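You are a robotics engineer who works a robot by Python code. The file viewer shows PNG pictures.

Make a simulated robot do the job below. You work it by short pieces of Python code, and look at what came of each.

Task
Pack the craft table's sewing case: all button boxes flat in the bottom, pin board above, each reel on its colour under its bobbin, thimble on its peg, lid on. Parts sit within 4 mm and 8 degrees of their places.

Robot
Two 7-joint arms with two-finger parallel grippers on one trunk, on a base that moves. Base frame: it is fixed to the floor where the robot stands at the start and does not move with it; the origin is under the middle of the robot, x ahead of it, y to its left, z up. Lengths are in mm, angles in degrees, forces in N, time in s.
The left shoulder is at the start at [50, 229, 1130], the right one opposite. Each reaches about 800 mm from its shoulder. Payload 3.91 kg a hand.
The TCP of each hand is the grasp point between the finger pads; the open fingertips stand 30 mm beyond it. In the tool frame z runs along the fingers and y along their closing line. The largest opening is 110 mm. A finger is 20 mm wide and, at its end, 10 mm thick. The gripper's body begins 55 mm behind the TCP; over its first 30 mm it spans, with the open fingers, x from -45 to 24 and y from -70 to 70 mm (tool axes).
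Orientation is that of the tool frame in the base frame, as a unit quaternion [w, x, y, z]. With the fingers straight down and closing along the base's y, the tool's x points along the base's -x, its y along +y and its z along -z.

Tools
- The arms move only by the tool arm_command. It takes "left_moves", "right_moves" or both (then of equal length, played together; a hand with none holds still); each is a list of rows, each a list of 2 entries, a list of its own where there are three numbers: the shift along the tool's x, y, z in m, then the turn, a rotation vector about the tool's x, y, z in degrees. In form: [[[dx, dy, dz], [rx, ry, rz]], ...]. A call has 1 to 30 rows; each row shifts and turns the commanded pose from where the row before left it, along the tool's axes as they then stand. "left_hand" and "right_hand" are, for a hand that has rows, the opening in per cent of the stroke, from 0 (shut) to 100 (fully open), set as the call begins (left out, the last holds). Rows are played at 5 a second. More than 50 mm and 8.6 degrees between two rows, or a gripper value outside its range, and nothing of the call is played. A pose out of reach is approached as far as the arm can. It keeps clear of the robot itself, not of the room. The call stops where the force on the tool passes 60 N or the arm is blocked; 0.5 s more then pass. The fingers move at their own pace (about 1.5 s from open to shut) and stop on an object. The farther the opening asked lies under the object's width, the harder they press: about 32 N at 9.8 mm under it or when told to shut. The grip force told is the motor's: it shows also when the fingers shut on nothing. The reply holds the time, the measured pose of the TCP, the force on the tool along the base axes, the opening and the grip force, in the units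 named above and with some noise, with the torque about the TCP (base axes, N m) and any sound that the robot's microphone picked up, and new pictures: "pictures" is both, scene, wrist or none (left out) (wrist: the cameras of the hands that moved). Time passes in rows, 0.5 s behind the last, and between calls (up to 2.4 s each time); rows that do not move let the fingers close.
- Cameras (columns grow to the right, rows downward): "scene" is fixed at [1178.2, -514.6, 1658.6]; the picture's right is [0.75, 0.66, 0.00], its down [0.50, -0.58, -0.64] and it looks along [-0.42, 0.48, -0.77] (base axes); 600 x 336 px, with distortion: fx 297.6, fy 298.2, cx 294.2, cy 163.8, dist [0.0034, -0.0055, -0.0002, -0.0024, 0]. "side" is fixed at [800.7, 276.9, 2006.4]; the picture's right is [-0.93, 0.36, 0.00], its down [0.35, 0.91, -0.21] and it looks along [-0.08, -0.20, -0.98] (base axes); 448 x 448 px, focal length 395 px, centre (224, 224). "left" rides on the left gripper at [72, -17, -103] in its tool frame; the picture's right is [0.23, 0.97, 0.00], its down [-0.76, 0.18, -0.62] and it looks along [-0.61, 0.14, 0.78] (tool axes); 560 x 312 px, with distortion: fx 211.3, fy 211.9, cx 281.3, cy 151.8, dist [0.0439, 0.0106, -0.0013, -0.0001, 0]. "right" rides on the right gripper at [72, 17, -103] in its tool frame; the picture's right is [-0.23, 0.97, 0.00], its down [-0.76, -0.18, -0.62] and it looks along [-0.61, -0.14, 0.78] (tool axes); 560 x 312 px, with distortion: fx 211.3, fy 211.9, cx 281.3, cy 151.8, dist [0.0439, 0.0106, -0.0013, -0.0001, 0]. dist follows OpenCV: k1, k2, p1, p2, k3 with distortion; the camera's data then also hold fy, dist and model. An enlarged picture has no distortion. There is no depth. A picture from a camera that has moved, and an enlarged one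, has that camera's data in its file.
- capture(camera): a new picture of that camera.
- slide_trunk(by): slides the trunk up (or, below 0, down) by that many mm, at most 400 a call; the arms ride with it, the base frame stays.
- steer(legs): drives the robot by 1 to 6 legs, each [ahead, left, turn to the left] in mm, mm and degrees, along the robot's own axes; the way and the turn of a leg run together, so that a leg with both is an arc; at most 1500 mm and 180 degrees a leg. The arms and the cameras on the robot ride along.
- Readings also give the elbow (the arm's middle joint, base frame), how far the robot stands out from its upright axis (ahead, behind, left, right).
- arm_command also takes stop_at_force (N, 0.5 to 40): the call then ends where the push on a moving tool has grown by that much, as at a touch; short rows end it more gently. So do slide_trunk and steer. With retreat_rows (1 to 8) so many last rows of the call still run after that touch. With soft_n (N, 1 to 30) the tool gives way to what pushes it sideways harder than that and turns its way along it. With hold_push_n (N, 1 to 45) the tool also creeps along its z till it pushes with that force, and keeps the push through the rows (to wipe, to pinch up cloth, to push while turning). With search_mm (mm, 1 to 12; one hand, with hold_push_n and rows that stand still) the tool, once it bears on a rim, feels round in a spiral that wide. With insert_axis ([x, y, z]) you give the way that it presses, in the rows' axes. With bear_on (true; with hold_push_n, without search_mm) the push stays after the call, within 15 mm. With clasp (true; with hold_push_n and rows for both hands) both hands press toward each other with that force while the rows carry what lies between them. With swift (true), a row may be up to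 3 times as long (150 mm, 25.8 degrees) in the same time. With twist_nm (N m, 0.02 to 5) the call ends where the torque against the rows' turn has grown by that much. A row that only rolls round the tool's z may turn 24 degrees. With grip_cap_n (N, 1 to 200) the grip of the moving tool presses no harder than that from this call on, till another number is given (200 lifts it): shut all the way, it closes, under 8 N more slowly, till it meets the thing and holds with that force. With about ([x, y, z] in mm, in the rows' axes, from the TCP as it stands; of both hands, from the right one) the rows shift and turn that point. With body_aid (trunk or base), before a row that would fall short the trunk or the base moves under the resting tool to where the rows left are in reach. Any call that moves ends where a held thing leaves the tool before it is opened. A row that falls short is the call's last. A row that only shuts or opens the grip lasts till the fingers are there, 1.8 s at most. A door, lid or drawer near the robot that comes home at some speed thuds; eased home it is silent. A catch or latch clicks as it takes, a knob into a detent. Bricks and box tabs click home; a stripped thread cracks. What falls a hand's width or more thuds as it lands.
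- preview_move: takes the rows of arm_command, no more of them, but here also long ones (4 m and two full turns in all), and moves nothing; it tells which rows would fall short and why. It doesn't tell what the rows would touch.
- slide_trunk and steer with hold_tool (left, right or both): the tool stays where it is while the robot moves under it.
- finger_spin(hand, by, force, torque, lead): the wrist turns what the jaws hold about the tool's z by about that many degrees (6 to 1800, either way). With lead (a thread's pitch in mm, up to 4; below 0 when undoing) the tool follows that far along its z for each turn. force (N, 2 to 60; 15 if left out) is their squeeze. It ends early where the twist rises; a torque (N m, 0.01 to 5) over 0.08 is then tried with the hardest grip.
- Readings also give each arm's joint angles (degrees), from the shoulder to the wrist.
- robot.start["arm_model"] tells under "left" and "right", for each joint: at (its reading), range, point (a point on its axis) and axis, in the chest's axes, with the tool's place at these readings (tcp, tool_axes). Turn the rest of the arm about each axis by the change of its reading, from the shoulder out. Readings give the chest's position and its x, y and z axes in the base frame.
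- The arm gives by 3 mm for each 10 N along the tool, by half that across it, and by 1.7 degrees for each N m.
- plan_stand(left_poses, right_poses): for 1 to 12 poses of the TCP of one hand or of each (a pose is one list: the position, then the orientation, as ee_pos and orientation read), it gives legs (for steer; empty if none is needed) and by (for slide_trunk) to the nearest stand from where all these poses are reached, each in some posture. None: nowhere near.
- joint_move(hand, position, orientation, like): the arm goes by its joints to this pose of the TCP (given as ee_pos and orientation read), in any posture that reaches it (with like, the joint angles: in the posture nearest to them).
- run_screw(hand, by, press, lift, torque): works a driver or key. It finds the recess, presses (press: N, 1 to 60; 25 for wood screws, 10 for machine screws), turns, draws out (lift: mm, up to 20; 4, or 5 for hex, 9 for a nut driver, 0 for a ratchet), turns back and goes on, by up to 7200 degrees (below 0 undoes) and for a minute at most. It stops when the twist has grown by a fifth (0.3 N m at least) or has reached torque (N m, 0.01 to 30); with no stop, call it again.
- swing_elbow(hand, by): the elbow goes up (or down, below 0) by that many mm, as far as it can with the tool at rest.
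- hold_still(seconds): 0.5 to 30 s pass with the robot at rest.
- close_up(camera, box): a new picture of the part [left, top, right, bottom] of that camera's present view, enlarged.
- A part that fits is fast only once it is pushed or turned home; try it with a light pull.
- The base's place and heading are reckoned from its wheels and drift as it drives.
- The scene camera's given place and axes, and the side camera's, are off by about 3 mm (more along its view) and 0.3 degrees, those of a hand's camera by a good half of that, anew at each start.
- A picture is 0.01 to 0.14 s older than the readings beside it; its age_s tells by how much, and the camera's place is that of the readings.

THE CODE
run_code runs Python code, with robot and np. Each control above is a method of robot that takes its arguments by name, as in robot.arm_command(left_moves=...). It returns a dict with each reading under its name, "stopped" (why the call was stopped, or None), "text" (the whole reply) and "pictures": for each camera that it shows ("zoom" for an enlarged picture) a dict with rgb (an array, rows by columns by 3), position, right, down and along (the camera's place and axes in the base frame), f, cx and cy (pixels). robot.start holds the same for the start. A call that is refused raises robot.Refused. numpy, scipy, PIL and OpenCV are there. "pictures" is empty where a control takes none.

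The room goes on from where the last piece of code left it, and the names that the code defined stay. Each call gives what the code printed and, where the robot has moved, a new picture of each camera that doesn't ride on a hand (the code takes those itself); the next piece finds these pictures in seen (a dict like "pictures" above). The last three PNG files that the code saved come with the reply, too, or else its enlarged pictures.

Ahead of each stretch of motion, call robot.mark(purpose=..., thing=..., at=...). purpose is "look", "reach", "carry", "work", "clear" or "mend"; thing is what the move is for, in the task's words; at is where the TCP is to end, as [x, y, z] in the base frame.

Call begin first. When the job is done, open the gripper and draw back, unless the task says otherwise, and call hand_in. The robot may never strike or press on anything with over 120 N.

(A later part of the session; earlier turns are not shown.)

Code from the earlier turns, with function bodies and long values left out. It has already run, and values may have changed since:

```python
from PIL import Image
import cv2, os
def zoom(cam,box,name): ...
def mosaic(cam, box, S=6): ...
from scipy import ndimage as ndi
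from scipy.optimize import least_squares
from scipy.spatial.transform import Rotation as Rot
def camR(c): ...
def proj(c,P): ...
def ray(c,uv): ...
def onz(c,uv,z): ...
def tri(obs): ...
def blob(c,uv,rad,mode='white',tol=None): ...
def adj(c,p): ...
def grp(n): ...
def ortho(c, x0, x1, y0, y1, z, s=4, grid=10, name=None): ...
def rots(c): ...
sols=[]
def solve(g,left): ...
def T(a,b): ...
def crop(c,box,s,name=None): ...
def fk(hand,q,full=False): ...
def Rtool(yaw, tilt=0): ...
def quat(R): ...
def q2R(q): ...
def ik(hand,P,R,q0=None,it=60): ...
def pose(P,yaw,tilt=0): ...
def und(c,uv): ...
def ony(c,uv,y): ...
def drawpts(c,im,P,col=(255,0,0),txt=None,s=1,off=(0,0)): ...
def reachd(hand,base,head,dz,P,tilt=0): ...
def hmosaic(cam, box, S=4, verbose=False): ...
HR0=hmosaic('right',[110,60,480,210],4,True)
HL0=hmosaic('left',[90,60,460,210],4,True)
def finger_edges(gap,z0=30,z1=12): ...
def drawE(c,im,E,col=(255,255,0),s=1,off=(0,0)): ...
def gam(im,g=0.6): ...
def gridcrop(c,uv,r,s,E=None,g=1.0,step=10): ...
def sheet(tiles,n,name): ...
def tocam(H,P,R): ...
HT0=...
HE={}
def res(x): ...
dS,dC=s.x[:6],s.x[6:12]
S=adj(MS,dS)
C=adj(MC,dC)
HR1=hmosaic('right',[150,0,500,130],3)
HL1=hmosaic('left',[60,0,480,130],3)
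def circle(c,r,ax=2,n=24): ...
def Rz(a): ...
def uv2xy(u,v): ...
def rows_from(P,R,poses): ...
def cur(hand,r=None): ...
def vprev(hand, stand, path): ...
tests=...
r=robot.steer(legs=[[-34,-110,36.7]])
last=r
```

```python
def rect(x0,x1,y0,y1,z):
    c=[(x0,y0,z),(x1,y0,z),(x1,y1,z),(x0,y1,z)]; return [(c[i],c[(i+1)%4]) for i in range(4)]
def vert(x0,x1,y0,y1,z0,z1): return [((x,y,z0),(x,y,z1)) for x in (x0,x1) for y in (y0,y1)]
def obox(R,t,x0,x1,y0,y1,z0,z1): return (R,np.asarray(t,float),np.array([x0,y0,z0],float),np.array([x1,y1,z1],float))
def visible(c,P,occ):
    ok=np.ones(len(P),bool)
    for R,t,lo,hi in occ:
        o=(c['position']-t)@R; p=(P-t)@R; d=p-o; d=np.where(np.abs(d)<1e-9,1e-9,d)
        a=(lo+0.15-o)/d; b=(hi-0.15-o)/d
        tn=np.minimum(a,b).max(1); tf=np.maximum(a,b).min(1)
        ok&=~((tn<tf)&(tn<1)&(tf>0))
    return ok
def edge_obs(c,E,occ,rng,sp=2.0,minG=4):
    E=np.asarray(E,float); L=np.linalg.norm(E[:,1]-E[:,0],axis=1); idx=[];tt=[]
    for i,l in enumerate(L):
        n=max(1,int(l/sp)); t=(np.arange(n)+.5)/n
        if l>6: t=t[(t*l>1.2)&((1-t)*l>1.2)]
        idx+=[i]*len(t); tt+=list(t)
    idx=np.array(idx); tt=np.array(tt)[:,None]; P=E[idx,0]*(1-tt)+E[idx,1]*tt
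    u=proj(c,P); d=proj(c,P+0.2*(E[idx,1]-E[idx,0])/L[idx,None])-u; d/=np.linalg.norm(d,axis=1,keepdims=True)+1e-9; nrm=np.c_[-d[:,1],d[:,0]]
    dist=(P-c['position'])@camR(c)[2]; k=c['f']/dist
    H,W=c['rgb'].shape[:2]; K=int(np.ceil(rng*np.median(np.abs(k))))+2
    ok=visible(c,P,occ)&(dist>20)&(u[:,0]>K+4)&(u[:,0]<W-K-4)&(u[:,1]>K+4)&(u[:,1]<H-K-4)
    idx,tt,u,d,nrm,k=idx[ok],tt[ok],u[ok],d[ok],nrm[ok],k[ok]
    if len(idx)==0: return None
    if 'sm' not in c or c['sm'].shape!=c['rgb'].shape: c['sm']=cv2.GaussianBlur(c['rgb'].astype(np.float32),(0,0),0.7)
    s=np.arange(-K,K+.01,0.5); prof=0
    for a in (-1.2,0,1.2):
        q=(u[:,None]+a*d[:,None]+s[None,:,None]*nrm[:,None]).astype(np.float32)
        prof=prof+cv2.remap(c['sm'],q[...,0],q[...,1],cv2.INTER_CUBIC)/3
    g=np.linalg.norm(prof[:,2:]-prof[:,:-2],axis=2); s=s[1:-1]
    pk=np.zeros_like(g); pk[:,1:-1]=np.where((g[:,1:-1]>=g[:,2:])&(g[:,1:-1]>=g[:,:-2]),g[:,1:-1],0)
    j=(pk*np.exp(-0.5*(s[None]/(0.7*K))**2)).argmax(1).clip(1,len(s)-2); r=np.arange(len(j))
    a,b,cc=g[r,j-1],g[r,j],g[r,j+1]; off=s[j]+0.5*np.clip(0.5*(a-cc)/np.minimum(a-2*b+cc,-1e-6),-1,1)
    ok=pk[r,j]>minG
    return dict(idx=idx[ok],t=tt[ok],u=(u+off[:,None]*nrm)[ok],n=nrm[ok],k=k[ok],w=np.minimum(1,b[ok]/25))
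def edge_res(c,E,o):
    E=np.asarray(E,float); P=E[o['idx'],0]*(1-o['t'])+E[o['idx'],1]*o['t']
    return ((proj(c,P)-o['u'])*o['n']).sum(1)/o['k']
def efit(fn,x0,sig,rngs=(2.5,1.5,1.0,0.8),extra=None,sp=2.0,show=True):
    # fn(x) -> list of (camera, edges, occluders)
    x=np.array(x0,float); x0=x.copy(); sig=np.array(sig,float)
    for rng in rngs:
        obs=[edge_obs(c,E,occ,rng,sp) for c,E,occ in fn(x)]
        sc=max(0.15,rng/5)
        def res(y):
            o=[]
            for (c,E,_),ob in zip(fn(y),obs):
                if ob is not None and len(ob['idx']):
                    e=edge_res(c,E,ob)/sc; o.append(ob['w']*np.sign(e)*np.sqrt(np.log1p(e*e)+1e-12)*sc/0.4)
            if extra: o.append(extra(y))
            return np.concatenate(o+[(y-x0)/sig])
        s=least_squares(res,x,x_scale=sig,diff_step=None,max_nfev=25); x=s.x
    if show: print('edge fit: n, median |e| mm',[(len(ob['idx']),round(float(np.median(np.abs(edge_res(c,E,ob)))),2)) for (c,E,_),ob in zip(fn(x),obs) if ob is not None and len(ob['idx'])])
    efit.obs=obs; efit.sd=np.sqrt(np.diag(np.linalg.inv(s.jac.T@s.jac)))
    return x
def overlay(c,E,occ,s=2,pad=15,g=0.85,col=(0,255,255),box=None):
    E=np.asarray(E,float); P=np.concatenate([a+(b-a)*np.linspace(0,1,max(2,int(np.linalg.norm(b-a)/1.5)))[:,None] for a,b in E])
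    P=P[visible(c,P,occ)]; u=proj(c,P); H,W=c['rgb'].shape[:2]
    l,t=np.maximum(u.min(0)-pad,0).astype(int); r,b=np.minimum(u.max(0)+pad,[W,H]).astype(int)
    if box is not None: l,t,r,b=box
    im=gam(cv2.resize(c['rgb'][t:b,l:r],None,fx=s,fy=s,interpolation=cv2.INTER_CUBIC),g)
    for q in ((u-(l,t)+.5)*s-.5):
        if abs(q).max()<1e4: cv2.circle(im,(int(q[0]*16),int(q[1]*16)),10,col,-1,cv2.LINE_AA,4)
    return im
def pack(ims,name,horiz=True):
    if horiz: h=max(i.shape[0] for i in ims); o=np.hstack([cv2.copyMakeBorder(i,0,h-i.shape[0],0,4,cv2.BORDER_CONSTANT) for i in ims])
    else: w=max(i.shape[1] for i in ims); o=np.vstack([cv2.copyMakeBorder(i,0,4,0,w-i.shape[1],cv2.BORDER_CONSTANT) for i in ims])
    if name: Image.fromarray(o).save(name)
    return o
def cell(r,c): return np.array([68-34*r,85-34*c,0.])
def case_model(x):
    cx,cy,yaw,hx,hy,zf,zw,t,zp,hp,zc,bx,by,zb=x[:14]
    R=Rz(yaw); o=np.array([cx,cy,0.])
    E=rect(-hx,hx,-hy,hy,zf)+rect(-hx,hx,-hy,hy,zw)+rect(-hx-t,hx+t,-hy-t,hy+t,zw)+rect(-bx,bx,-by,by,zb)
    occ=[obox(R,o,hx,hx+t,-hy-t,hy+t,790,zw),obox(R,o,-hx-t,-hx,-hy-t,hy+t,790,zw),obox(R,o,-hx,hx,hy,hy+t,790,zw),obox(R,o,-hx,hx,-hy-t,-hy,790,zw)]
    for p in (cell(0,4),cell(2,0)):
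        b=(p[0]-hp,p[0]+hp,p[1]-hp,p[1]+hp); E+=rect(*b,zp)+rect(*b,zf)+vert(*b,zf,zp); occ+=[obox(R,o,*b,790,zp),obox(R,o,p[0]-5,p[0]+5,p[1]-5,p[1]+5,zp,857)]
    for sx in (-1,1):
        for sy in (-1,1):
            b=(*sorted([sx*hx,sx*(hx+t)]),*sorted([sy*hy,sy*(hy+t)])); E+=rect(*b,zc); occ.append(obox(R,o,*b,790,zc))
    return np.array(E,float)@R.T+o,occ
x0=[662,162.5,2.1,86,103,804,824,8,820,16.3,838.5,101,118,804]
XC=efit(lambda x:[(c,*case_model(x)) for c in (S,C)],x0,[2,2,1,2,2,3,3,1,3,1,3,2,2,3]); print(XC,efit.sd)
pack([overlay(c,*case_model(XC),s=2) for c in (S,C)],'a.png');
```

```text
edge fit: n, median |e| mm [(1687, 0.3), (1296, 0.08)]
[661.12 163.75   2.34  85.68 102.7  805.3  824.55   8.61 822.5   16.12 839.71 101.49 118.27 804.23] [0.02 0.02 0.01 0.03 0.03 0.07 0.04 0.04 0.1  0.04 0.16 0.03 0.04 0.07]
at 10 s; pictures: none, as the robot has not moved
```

View /workdir/runs/start0/a.png

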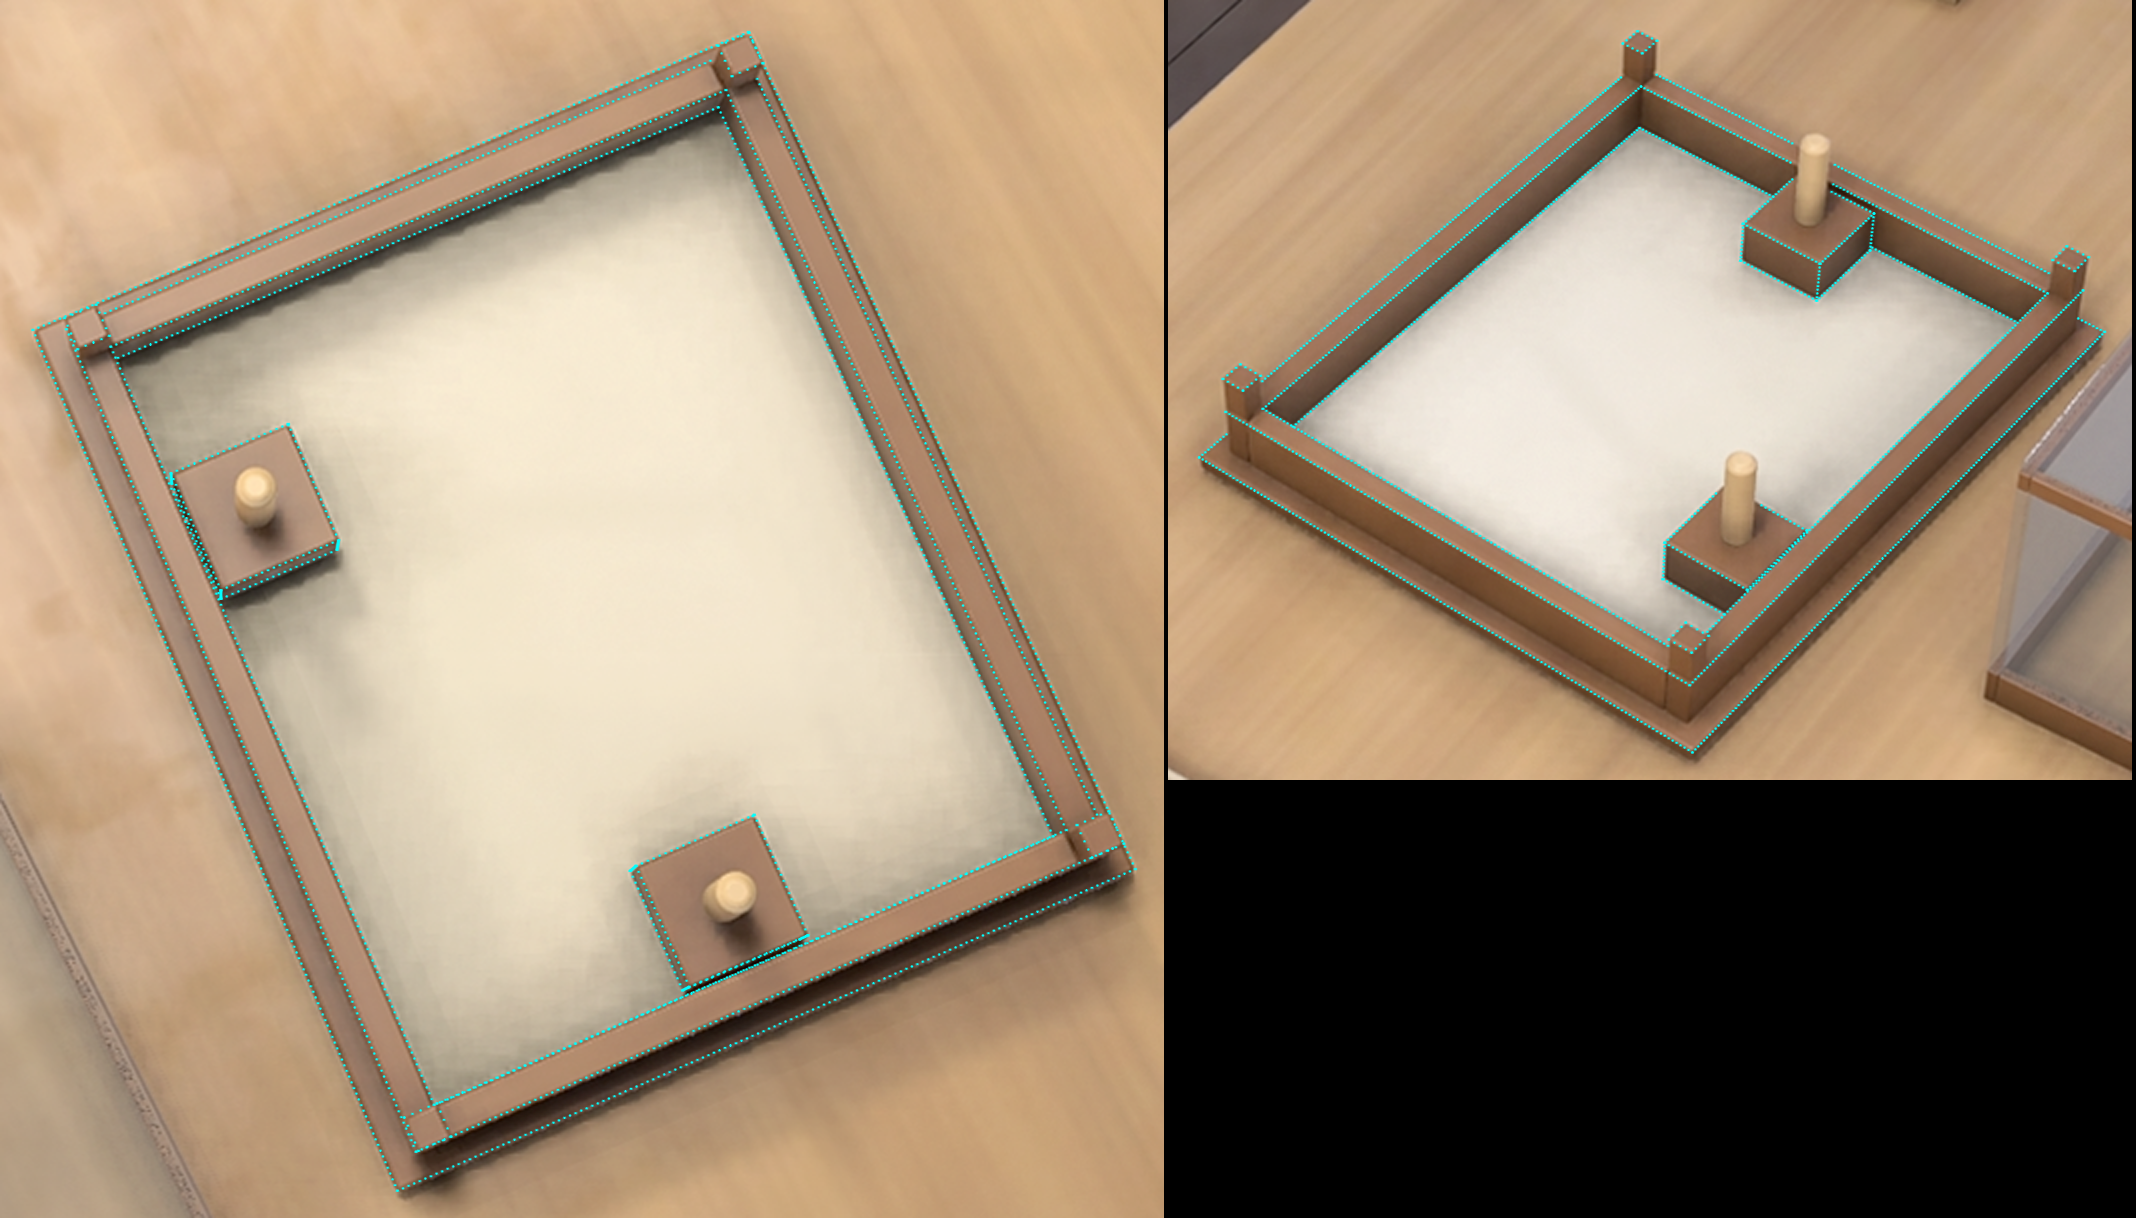

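```python
sol=sols[0]
KN={'red':(1,4),'green':(0,2),'yellow':(2.5,3),'blue':(3,5),'teal':(4,3),'orange':(1,1),'black':(3.5,0.5)}
CELLS={n:[k for k,v in sol.items() if v==n] for n in KN}
def outline(n,g):
    # polygon in the case's axes, origin at the knob
    cs=set(CELLS[n]); segs={}
    for r,c in cs:
        for (dr,dc),a,b in [((-1,0),(r-.5,c+.5),(r-.5,c-.5)),((0,-1),(r-.5,c-.5),(r+.5,c-.5)),((1,0),(r+.5,c-.5),(r+.5,c+.5)),((0,1),(r+.5,c+.5),(r-.5,c+.5))]:
            if (r+dr,c+dc) not in cs: segs[a]=b
    p=[next(iter(segs))]
    while segs[p[-1]]!=p[0]: p.append(segs[p[-1]])
    p=np.array([cell(*q)-cell(*KN[n]) for q in p]); out=[]
    for i in range(len(p)):
        a=(p[i]-p[i-1])/34; b=(p[(i+1)%len(p)]-p[i])/34
        if abs(a@b)<.5: out.append(p[i]+g*(np.array([-a[1],a[0],0])+np.array([-b[1],b[0],0])))
    return np.array(out)
def buttons(n): return [cell(*q)-cell(*KN[n]) for q in CELLS[n] if q!=KN[n]]
PD=dict(g=1.0,h=16.,zb=0.8,rb=7.,rk=6.8,hk=14.)
def piece_model(n,P,R,d=None,body=True,knob=True):
    # P: the knob's foot on the box top
    d=d or PD; p=outline(n,d['g']); E=[]; dz=np.array([0,0,-d['h']])
    if body:
        for i in range(len(p)): E+=[(p[i-1],p[i]),(p[i-1]+dz,p[i]+dz),(p[i],p[i]+dz)]
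    for b in buttons(n): E+=list(circle(b+[0,0,d['zb']],d['rb'],2,20))
    h=17-d['g']; occ=[]
    for q in CELLS[n]:
        b=cell(*q)-cell(*KN[n]); cs=CELLS[n]; r,c=q
        occ.append(obox(R,P,b[0]-(18 if (r+1,c) in cs else h),b[0]+(18 if (r-1,c) in cs else h),b[1]-h,b[1]+h,-d['h'],0))
        occ.append(obox(R,P,b[0]-h,b[0]+h,b[1]-(18 if (r,c+1) in cs else h),b[1]+(18 if (r,c-1) in cs else h),-d['h'],0))
    occ.append(obox(R,P,-7.5,7.5,-7.5,7.5,0,14.5))
    return np.array(E,float)@R.T+P,occ
init={'red':(589,-344.3,-2.7),'green':(682.4,-254,174.2),'yellow':(870.6,-372.6,-75),'blue':(937.3,-258.3,-36.1),'teal':(804.5,-252.2,15.3),'orange':(650.4,-144,-114.3),'black':(855.5,-94,15.4)}
PN=list(init)
def fn(x):
    d=dict(PD,g=x[0],h=x[1],zb=x[2],rb=x[3]); Es=[];oc=[]
    for i,n in enumerate(PN):
        E,o=piece_model(n,np.array([x[5+3*i],x[6+3*i],x[4]]),Rz(x[7+3*i]),d); Es.append(E); oc+=o
    return [(c,np.concatenate(Es),oc) for c in (S,C)]
x0=np.r_[1,16,0.8,7,820.3,np.ravel([init[n] for n in PN])]
x=efit(fn,x0,[1,2,1,1,2]+[2,2,1.5]*7); print(x[:5]); print(x[5:].reshape(-1,3))
XP=x.copy()
pack([overlay(*m,s=2) for m in fn(x)],'a.png',False);
```

```text
edge fit: n, median |e| mm [(2154, 0.13), (2158, 0.1)]
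[  0.85  16.99   1.64   7.1  819.66]
[[ 587.73 -344.81   -2.79]
 [ 681.49 -253.86  174.15]
 [ 869.86 -373.7   -77.64]
 [ 936.87 -258.56  -36.14]
 [ 803.74 -252.34   15.32]
 [ 649.3  -143.99 -114.44]
 [ 855.    -93.81   15.56]]
at 10 s; pictures: none, as the robot has not moved
```

View /workdir/runs/start0/a.png

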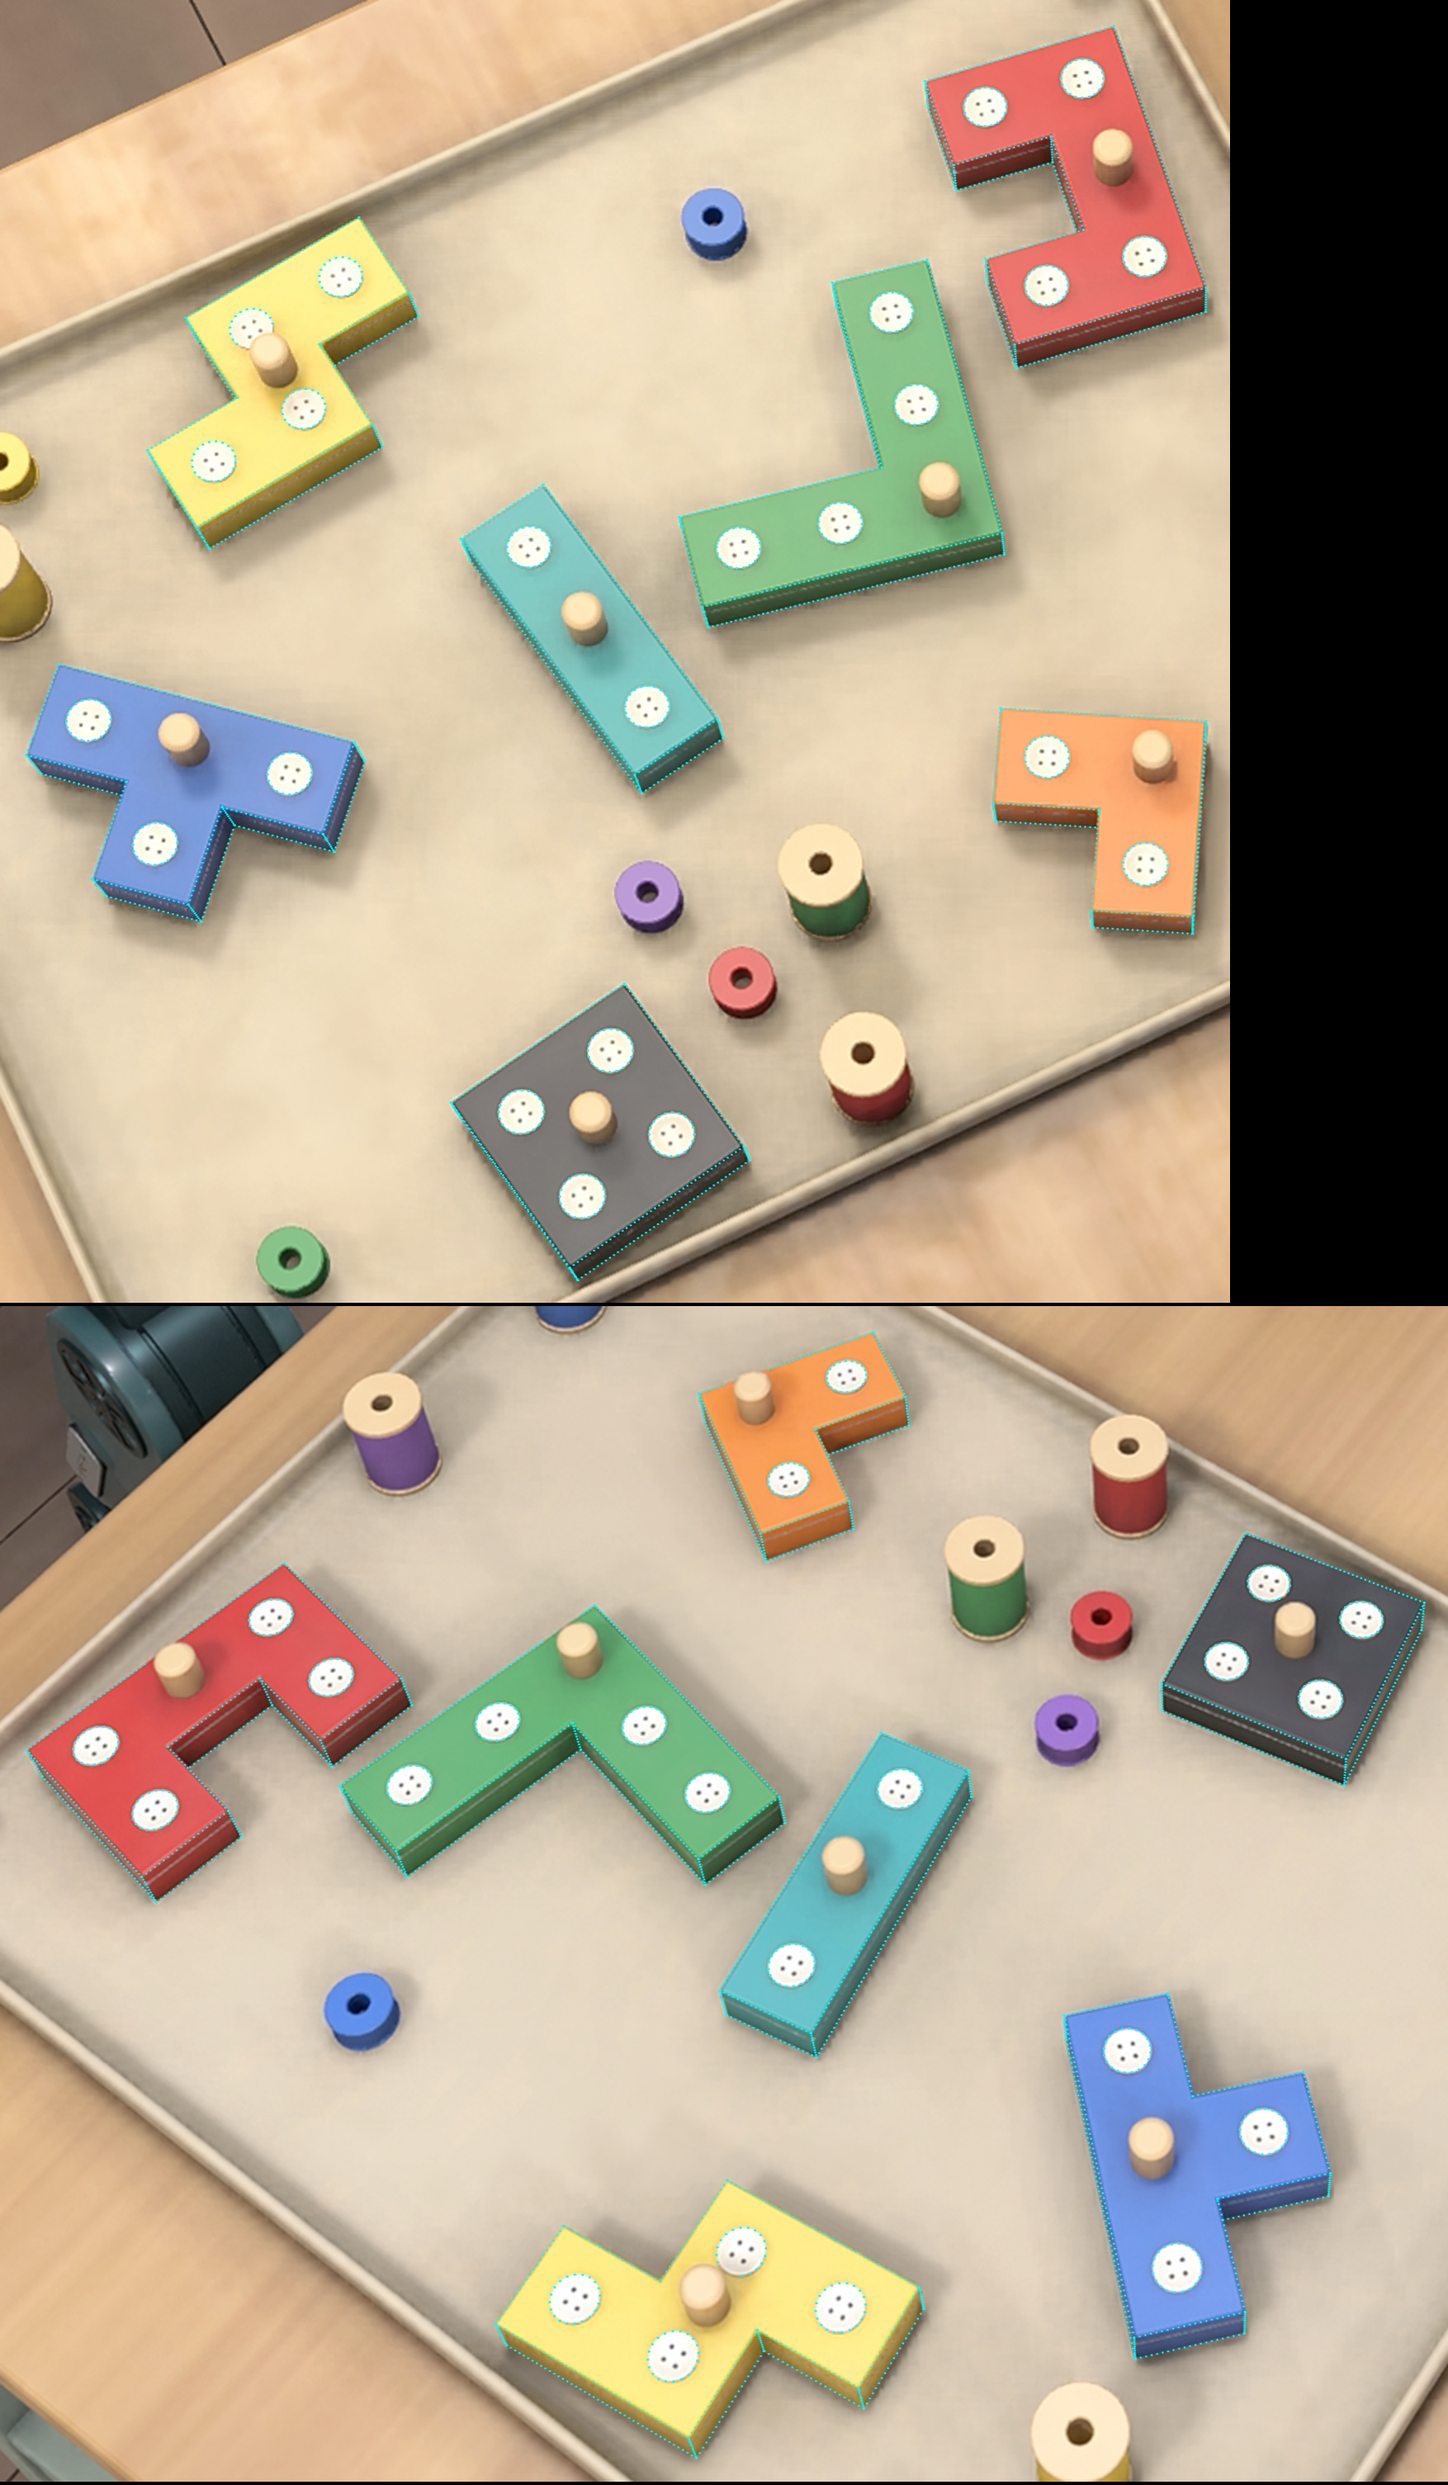

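```python
PD.update(g=0.85,h=17.,zb=1.6,rb=7.1)
POS={n:(np.array([XP[5+3*i],XP[6+3*i],XP[4]]),Rz(XP[7+3*i])) for i,n in enumerate(PN)}
HR2=hmosaic('right',[130,0,440,190],4)
P,R=cur('right'); print((HR2['position']-P)@R)
GIV={h:(HT0[h]['position'],camR(HT0[h])) for h in HT0}   # given camera pose in the tool frame
def tool_from_pic(h,H):
    R=camR(H).T@GIV[h][1]; return H['position']-R@GIV[h][0],R
def hcam(h,H,P,R):
    d={k:H[k] for k in ('f','cx','cy','rgb')}
    if 'sm' not in H: H['sm']=cv2.GaussianBlur(H['rgb'].astype(np.float32),(0,0),0.7)
    d['sm']=H['sm']; d['position']=P+R@HE[h][0]; d['right'],d['down'],d['along']=HE[h][1]@R.T; return d
def hand_occ(P,R,gap):
    o=[obox(R,P,-45,27,-72,72,-105,-54),obox(R,P,-45,45,-45,45,-230,-105)]
    for s in (-1,1):
        o.append(obox(R,P,-11,11,*sorted([s*(gap/2-0.5),s*(gap/2+11)]),5,30.7)); o.append(obox(R,P,-11.5,11.5,*sorted([s*(gap/2-0.5),s*(gap/2+17)]),-55,13))
    return o
def world(skip=()):
    E,occ=case_model(XC); E=[E]
    for n in PN:
        if n not in skip: e,o=piece_model(n,*POS[n]); E.append(e); occ=occ+o
    return np.concatenate(E),occ
E,occ=world(); c=hcam('right',HR2,P,R)
Image.fromarray(overlay(c,E,occ+hand_occ(P,R,110),s=1,box=(0,0,HR2['rgb'].shape[1],HR2['rgb'].shape[0]))).save('a.png')
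print(tool_from_pic('right',HR2)[0],P)
```

```text
[  74.6    18.33 -103.45]
[ 515.3   -13.3  1250.98] [ 516.4  -15.2 1251.4]
at 10 s; pictures: a.png
```

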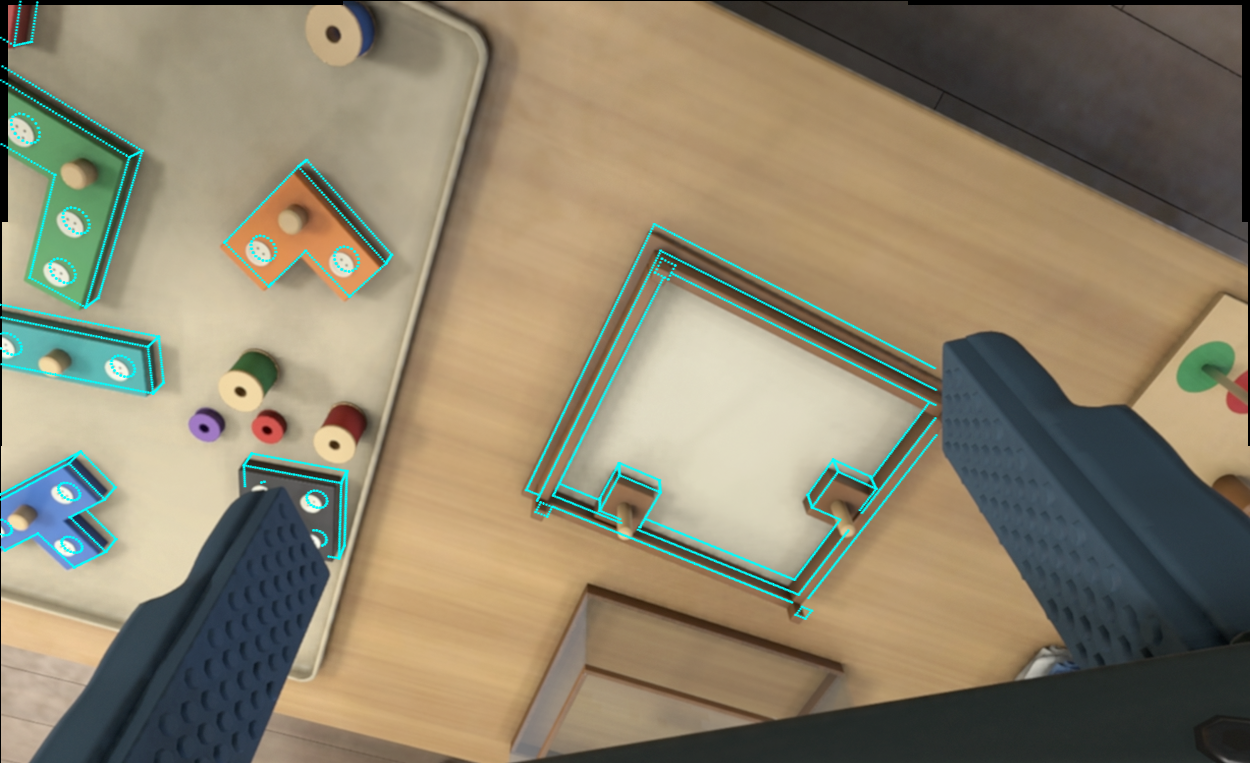

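```python
np.set_printoptions(precision=4)
for H in (HR0,HR1,HL0,HL1): print(H['position'],H['right'],H['along'])
np.set_printoptions(precision=2)
def dpose(P,R,x): return P+x[:3],Rot.from_rotvec(np.radians(x[3:6])).as_matrix()@R
P,R=tool_from_pic('right',HR2)
def fn(x):
    p,r=dpose(P,R,x); return [(hcam('right',HR2,p,r),E,occ+hand_occ(p,r,110))]
x=efit(fn,[-4,0,0,0,0,0],[5,5,5,.5,.5,.5],rngs=(4,2.5,1.5,1)); print(x,efit.sd)
Image.fromarray(overlay(*fn(x)[0],s=1,box=(0,0,HR2['rgb'].shape[1],HR2['rgb'].shape[0]))).save('a.png')
for i in range(3):
    r=robot.capture(camera='right'); print(r['text'][:200], r['pictures']['right']['position'])
```

```text
[ 251.5 -116.6 1255.6] [ 0.2277  0.9738 -0.0001] [ 0.606  -0.1417 -0.7827]
[ 252.2 -116.8 1354.3] [0.2285 0.9736 0.0003] [ 0.607  -0.1422 -0.7819]
[ 297.9  172.7 1245.9] [-0.2287  0.9734 -0.0012] [ 0.6078  0.1418 -0.7813]
[ 299.4  173.2 1345.3] [-0.228   0.9737  0.0009] [ 0.6061  0.1426 -0.7826]
edge fit: n, median |e| mm [(2355, 0.19)]
[-2.35 -1.84 -1.22 -0.12  0.07  0.31] [0.15 0.16 0.1  0.02 0.02 0.01]
taken [ 448.4  -50.5 1355. ]
taken [ 448.4  -50.5 1355. ]
taken [ 448.4  -50.5 1355. ]
at 10 s; pictures: a.png
```

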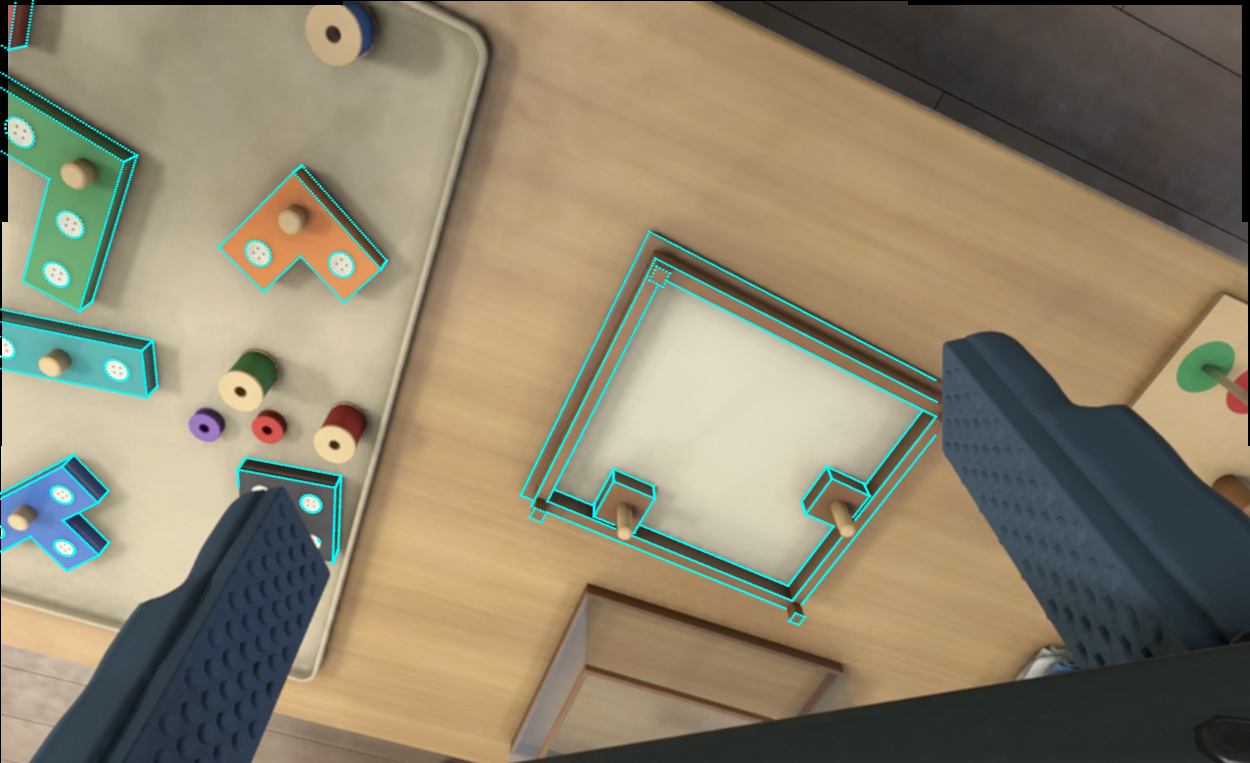

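```python
TP={'right':dpose(P,R,x)}
from scipy.spatial.transform import Slerp
def ypr(R):
    # yaw, tilt, roll with R = Rz(yaw) Ry(-tilt) Rx(roll) R0
    a=Rot.from_matrix(R@Rtool(0).T).as_euler('ZYX',degrees=True); return np.array([a[0],-a[1],a[2]])
def Rypr(a): return Rot.from_euler('ZYX',[a[0],-a[1],a[2]],degrees=True).as_matrix()@Rtool(0)
YAW={'right':41.,'left':41.}
def unwrap(h,R):
    a=ypr(R); a[0]+=360*np.round((YAW[h]-a[0])/360); return a
def make_path(P0,a0,wps,a1,rad=45,turn=(0.0,1.0),vmax=46,wmax=8.0,ramp=2.0,endv=0.25):
    # polyline through wps with rounded corners; orientation goes from a0 to a1 over the share 'turn' of the way
    pts=[np.array(P0,float)]+[np.array(w,float) for w in wps]; D=[pts[0]]
    for i in range(1,len(pts)-1):
        a,b,c=pts[i-1:i+2]; la,lc=np.linalg.norm(a-b),np.linalg.norm(c-b)
        ra=min(rad,la*(0.6 if i==1 else 0.5)); rc=min(rad,lc*(0.6 if i==len(pts)-2 else 0.5))
        p,q=b+(a-b)/la*ra,b+(c-b)/lc*rc; t=np.linspace(0,1,20)[:,None]
        D+=list((1-t)**2*p+2*t*(1-t)*b+t*t*q)
    D=np.array(D+[pts[-1]]); s=np.r_[0,np.cumsum(np.linalg.norm(np.diff(D,axis=0),axis=1)+1e-6)]
    N=600; u=np.linspace(0,1,N); X=np.stack([np.interp(u*s[-1],s,D[:,k]) for k in range(3)],1)
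    t0,t1=turn
    if t0>1: t0=t0/s[-1]
    if t1<0: t1=1+t1/s[-1]
    w=np.clip((u-t0)/(t1-t0),0,1); w=0.5*w+0.5*w*w*(3-2*w); A=np.array(a0)+(np.array(a1,float)-a0)*w[:,None]
    dl=np.linalg.norm(np.diff(X,axis=0),axis=1); da=np.linalg.norm(np.diff(A,axis=0),axis=1)
    tg=np.diff(X,axis=0)/np.maximum(dl,1e-9)[:,None]; kap=np.r_[0,np.linalg.norm(np.diff(tg,axis=0),axis=1)]/np.maximum(dl,1e-9); kap=ndi.gaussian_filter1d(kap,6)
    acc=vmax/ramp; v=np.minimum(np.minimum(vmax,wmax*dl/np.maximum(da,1e-9)),np.sqrt(acc/np.maximum(kap,1e-6)))
    v[0]=min(v[0],4); v[-1]=min(v[-1],2)
    for i in range(1,N-1): v[i]=min(v[i],np.sqrt(v[i-1]**2+2*acc*dl[i]))
    for i in range(N-3,-1,-1): v[i]=min(v[i],np.sqrt(v[i+1]**2+2*0.6*acc*dl[i]))
    T=np.r_[0,np.cumsum(dl/v)]; n=int(np.ceil(T[-1])); ui=np.interp(np.arange(1,n+1)/n*T[-1],T,u)
    return [(np.array([np.interp(q,u,X[:,k]) for k in range(3)]),Rypr([np.interp(q,u,A[:,k]) for k in range(3)])) for q in ui]
def plan(h,wps,a1,**kw):
    P,R=TP[h]; return make_path(P,unwrap(h,R),wps,a1,**kw)
LOG=[]
def play(h,poses,hand=None,pre=0,post=0,quiet=False,**kw):
    global last
    P,R=TP[h]; poses=[(P,R)]*pre+list(poses); poses+=[poses[-1]]*post; rows=rows_from(P,R,poses)
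    chunks=[rows[i:i+30] for i in range(0,len(rows),30)]
    for i,ch in enumerate(chunks):
        a={h+'_moves':ch}
        if hand is not None and i==0: a[h+'_hand']=float(hand/110*100)
        last=robot.arm_command(**a,**kw)
        if last['stopped']: break
    for p,r in poses: YAW[h]=unwrap(h,r)[0]
    TP[h]=poses[-1]; r=last; LOG.append((h,TP[h],r))
    if not quiet or r['stopped']:
        print('t',r['t'],len(rows),'rows; aim',TP[h][0],unwrap(h,TP[h][1]),'read',r[h+'_ee_pos'],ypr(q2R(r[h+'_orientation'])),'F',r[h+'_wrist_force'],'gap',r[h+'_finger_gap'],r[h+'_finger_force'],'q',r[h+'_joint angles'],'chest',r['chest position'])
        extra=[l for l in r['text'].split('\n') if not l.startswith(('t:','left_','right_','trunk','robot x','stands','chest'))]
        print('  ',extra)
    return r
def pv(h,poses,step=1):
    P,R=TP[h]; ps=poses[::-1][::step][::-1]
    return robot.preview_move(**{h+'_moves':rows_from(P,R,ps)})['text']
def target(n):
    return Rz(XC[2])@cell(*KN[n])+[XC[0],XC[1],XC[5]+17]
seq=[('orange',-69.4,116.8),('red',-20,5.1),('green',-140.9,188.2),('yellow',-45,80),('blue',-30,38.5),('teal',-20,-13),('black',-35,76.8)]
P,a=TP['right'][0],unwrap('right',TP['right'][1]); allp=[]
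for n,y,d in seq:
    k=POS[n][0]+[0,0,33]; t=target(n)+[0,0,33]
    ps=[((P+k)/2*[1,1,0]+[40,0,max(930,(P[2]+900)/2)],Rtool((a[0]+y)/2)),(k+[0,0,65],Rtool(y)),(k,Rtool(y)),(k+[0,0,65],Rtool(y)),((k+t)/2+[0,0,65],Rtool(y+d/2)),(t+[0,0,65],Rtool(y+d)),(t,Rtool(y+d))]
    if not allp: allp=ps[:2]
    print(n,pv('right',allp+ps)[:200]); P,a=t,[y+d]; allp=[allp[0],allp[1]]+ps[4:6]
```

```text
orange every row is in reach
red every row is in reach
green every row is in reach
yellow every row is in reach
blue every row is in reach
teal every row is in reach
black every row is in reach
at 10 s; pictures: scene, side
```

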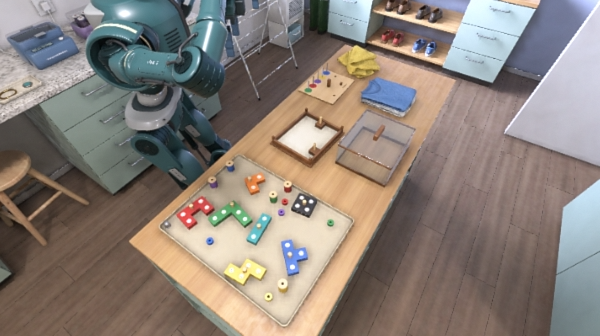

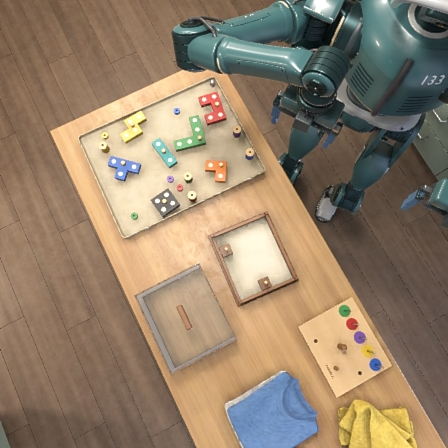

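```python
def look(h,box=None,S=4):
    box=box or ([150,5,420,185] if h=='right' else [140,5,410,185])
    return hmosaic(h,box,S)
def fview(cam,P,rad):
    base=robot.start['pictures'][cam]; u=proj(base,P); k=base['f']/((np.array(P)-base['position'])@camR(base)[2])*rad
    H,W=base['rgb'].shape[:2]; tw,th=W/6,H/6; w=max(k,tw/2); hh=max(k*(0.85 if cam=='scene' else 1),th/2)
    nx=int(np.ceil((2*w-tw)/(0.9*tw)-1e-6))+1; ny=int(np.ceil((2*hh-th)/(0.9*th)-1e-6))+1; ps=[]
    for y in np.linspace(u[1]-hh,u[1]+hh-th,ny):
        for x in np.linspace(u[0]-w,u[0]+w-tw,nx):
            ps.append(robot.close_up(camera=cam,box=[float(x),float(y),float(x+tw),float(y+th)])['pictures']['zoom'])
    f=ps[0]['f']; x0=min(-p['cx']*f/p['f'] for p in ps); y0=min(-p['cy']*f/p['f'] for p in ps)
    x1=max((p['rgb'].shape[1]-p['cx'])*f/p['f'] for p in ps); y1=max((p['rgb'].shape[0]-p['cy'])*f/p['f'] for p in ps)
    out=np.zeros((int(y1-y0),int(x1-x0),3),np.float32); wt=np.zeros(out.shape[:2],np.float32)
    for p in ps:
        s=f/p['f']; M=np.array([[s,0,-x0-s*p['cx']+.5*s-.5],[0,s,-y0-s*p['cy']+.5*s-.5]])
        im=cv2.warpAffine(p['rgb'].astype(np.float32),M,(out.shape[1],out.shape[0]),flags=cv2.INTER_CUBIC,borderMode=cv2.BORDER_REPLICATE)
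        m=np.zeros(p['rgb'].shape[:2],np.uint8); m[1:-1,1:-1]=1; m=cv2.distanceTransform(m,cv2.DIST_L1,3).clip(0,30).astype(np.float32)
        w_=cv2.warpAffine(m,M,(out.shape[1],out.shape[0])); out+=im*w_[...,None]; wt+=w_
    d={k:base[k] for k in ['position','right','down','along']}; d.update(f=f,cx=-x0,cy=-y0,rgb=(out/np.maximum(wt,1e-6)[...,None]).clip(0,255).astype(np.uint8))
    return adj(d,dS if cam=='side' else dC)
def full(c): return (0,0,c['rgb'].shape[1],c['rgb'].shape[0])
def show(name='a.png'):
    os.utime(name)
k=POS['orange'][0]
robot.mark(purpose='reach',thing='orange button box',at=[float(v) for v in k+[0,0,33]])
ps=plan('right',[k+[0,0,150],k+[0,0,53]],(-69.4,0,0),rad=90,turn=(0,-25)); print(len(ps),pv('right',ps))
play('right',ps,hand=30)
H=look('right'); FC=fview('scene',k+[0,0,25],50); FS=fview('side',k+[0,0,25],50)
P,R=TP['right']; E,occ=world(); gap=last['right_finger_gap']
def fn(x):
    p,r=dpose(P,R,x); return [(hcam('right',H,p,r),E,occ+hand_occ(p,r,gap))]
x=efit(fn,np.zeros(6),[3,3,3,.5,.5,.5],rngs=(3,2,1.2,0.7),sp=1.5); print(x,efit.sd)
p,r=dpose(P,R,x); FE=finger_edges(gap+0.9)@r.T+p
im=overlay(*fn(x)[0],s=1,box=full(H)); drawE(hcam('right',H,p,r),im,FE)
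pack([im,pack([gridcrop(c,proj(c,p+r@[0,0,25]),60,4,FE,0.8,0) for c in (FC,FS)],None)],'a.png',False);
```

```text
18 every row is in reach
t 14.0 18 rows; aim [ 649.3  -143.99  872.66] [-69.4  -0.    0. ] read [653.2, -144.7, 875.6] [-69.96  -0.23   0.12] F [-0.6, 0.4, -0.7] gap 30.7 0.0 q [74.1, 72.5, -105.1, 118.2, -109.8, 66.1, -18.3] chest [182.1, -130.5, 1227.9]
   ["right joints allow a turn about the tool's z of: [190.0, -150.0]", 'stops so far: 1']
edge fit: n, median |e| mm [(257, 0.07)]
[ 1.25  0.46  0.49  0.02 -0.21  0.13] [0.35 0.3  0.27 0.27 0.32 0.14]
at 14 s; pictures: scene, side, a.png
```

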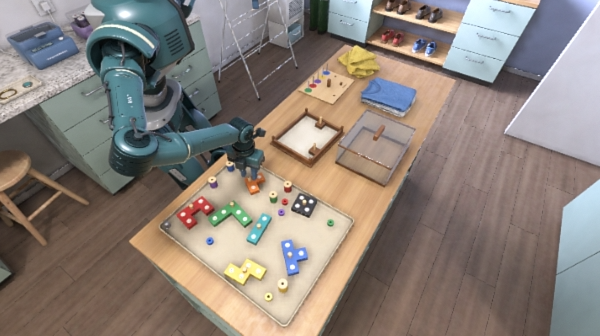

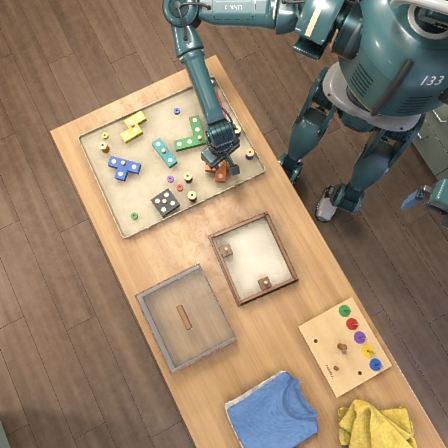

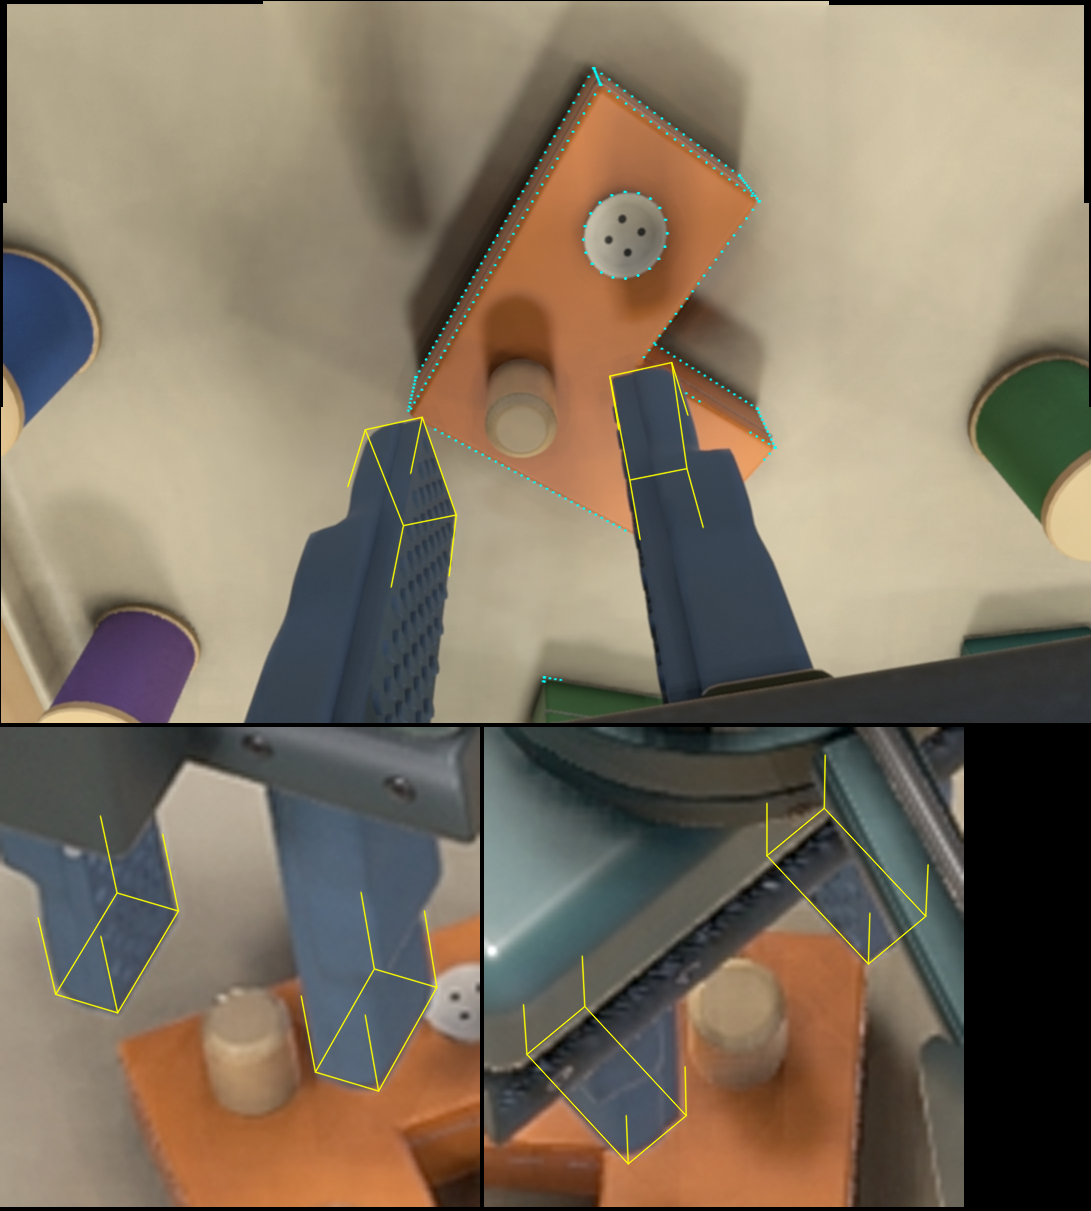

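```python
TP['right']=(p,r)
def line(h,P,a=None,vmax=20,ramp=1.5,**kw):
    a=unwrap(h,TP[h][1]) if a is None else a
    return plan(h,[P],a,vmax=vmax,ramp=ramp,**kw)
def grip(h,w=0,**kw): return play(h,[TP[h]],hand=w,**kw)
ps=line('right',k+[0,0,33],(-69.4,0,0)); print(len(ps))
play('right',ps); grip('right',0)
def meas_held(n,Pk,Rk,views,free_tilt=True,h='right',rngs=(3,2,1.2,0.7),skip_world=False):
    # joint fit of the tool pose and the held box's pose in all given views
    P,R=TP[h]; E,occ=world(skip=(n,)); gap=last[h+'_finger_gap']+1.5; H=views[0]
    def fn(x):
        p,r=dpose(P,R,x[:6]); pk,rk=dpose(Pk+x[:3],Rk,x[6:]); e,o=piece_model(n,pk,rk); oc=occ+o+hand_occ(p,r,gap)
        return [(hcam(h,H,p,r),np.concatenate([E,e]),oc)]+[(c,e,oc) for c in views[1:]]
    x=efit(fn,np.zeros(12),[2,2,2,.4,.4,.5,2,2,1.5,1.5,1.5,2],rngs=rngs,sp=1.5)
    print('tool d',x[:6],'piece d',x[6:])
    m=fn(x); ims=[overlay(*m[0],s=1,box=full(H))]
    if len(m)>1: ims.append(pack([overlay(q[0],np.concatenate([q[1]]+([E] if Pk[1]>0 else [])),q[2],s=2,box=cbox(q[0],Pk,130)) for q in m[1:]],None))
    pack(ims,'a.png',False)
    return dpose(P,R,x[:6]),dpose(Pk+x[:3],Rk,x[6:])
def cbox(c,P,r):
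    u=proj(c,P); Hh,W=c['rgb'].shape[:2]; return (int(max(0,u[0]-r)),int(max(0,u[1]-r)),int(min(W,u[0]+r)),int(min(Hh,u[1]+r)))
def rpy(R): return Rot.from_matrix(R).as_euler('ZYX',degrees=True)
V=[look('right'),fview('scene',k,55),fview('side',k,55)]
T,K=meas_held('orange',*POS['orange'],V); print(T[0],ypr(T[1]),K[0],rpy(K[1]),(K[0]-T[0])@T[1])
```

```text
3
t 14.9 3 rows; aim [ 649.3  -143.99  852.66] [-69.4  -0.    0. ] read [652.1, -146.0, 853.5] [-69.96  -0.07   0.09] F [-0.2, -0.1, 0.9] gap 30.7 0.0 q [71.5, 70.8, -105.9, 116.1, -112.0, 63.4, -17.5] chest [182.2, -130.6, 1228.0]
   ["right joints allow a turn about the tool's z of: [190.0, -160.0]", 'stops so far: 1']
t 15.6 1 rows; aim [ 649.3  -143.99  852.66] [-69.4  -0.    0. ] read [651.3, -145.2, 853.4] [-69.96  -0.07   0.09] F [-0.4, -0.4, -0.5] gap 11.3 32.1 q [71.6, 70.9, -105.9, 116.2, -111.9, 63.6, -17.5] chest [182.2, -130.5, 1227.9]
   ["right joints allow a turn about the tool's z of: [190.0, -160.0]", 'stops so far: 1']
edge fit: n, median |e| mm [(243, 0.08), (223, 0.13), (168, 0.19)]
tool d [-0.53  0.45 -0.13  0.08  0.19 -0.11] piece d [-0.03 -0.36  0.04 -0.08  0.64 -0.25]
[ 648.77 -143.54  852.52] [-69.51  -0.15  -0.15] [ 648.74 -143.89  819.56] [-114.69   -0.34   -0.54] [-0.41 -0.07 32.96]
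at 16 s; pictures: scene, side, a.png
```

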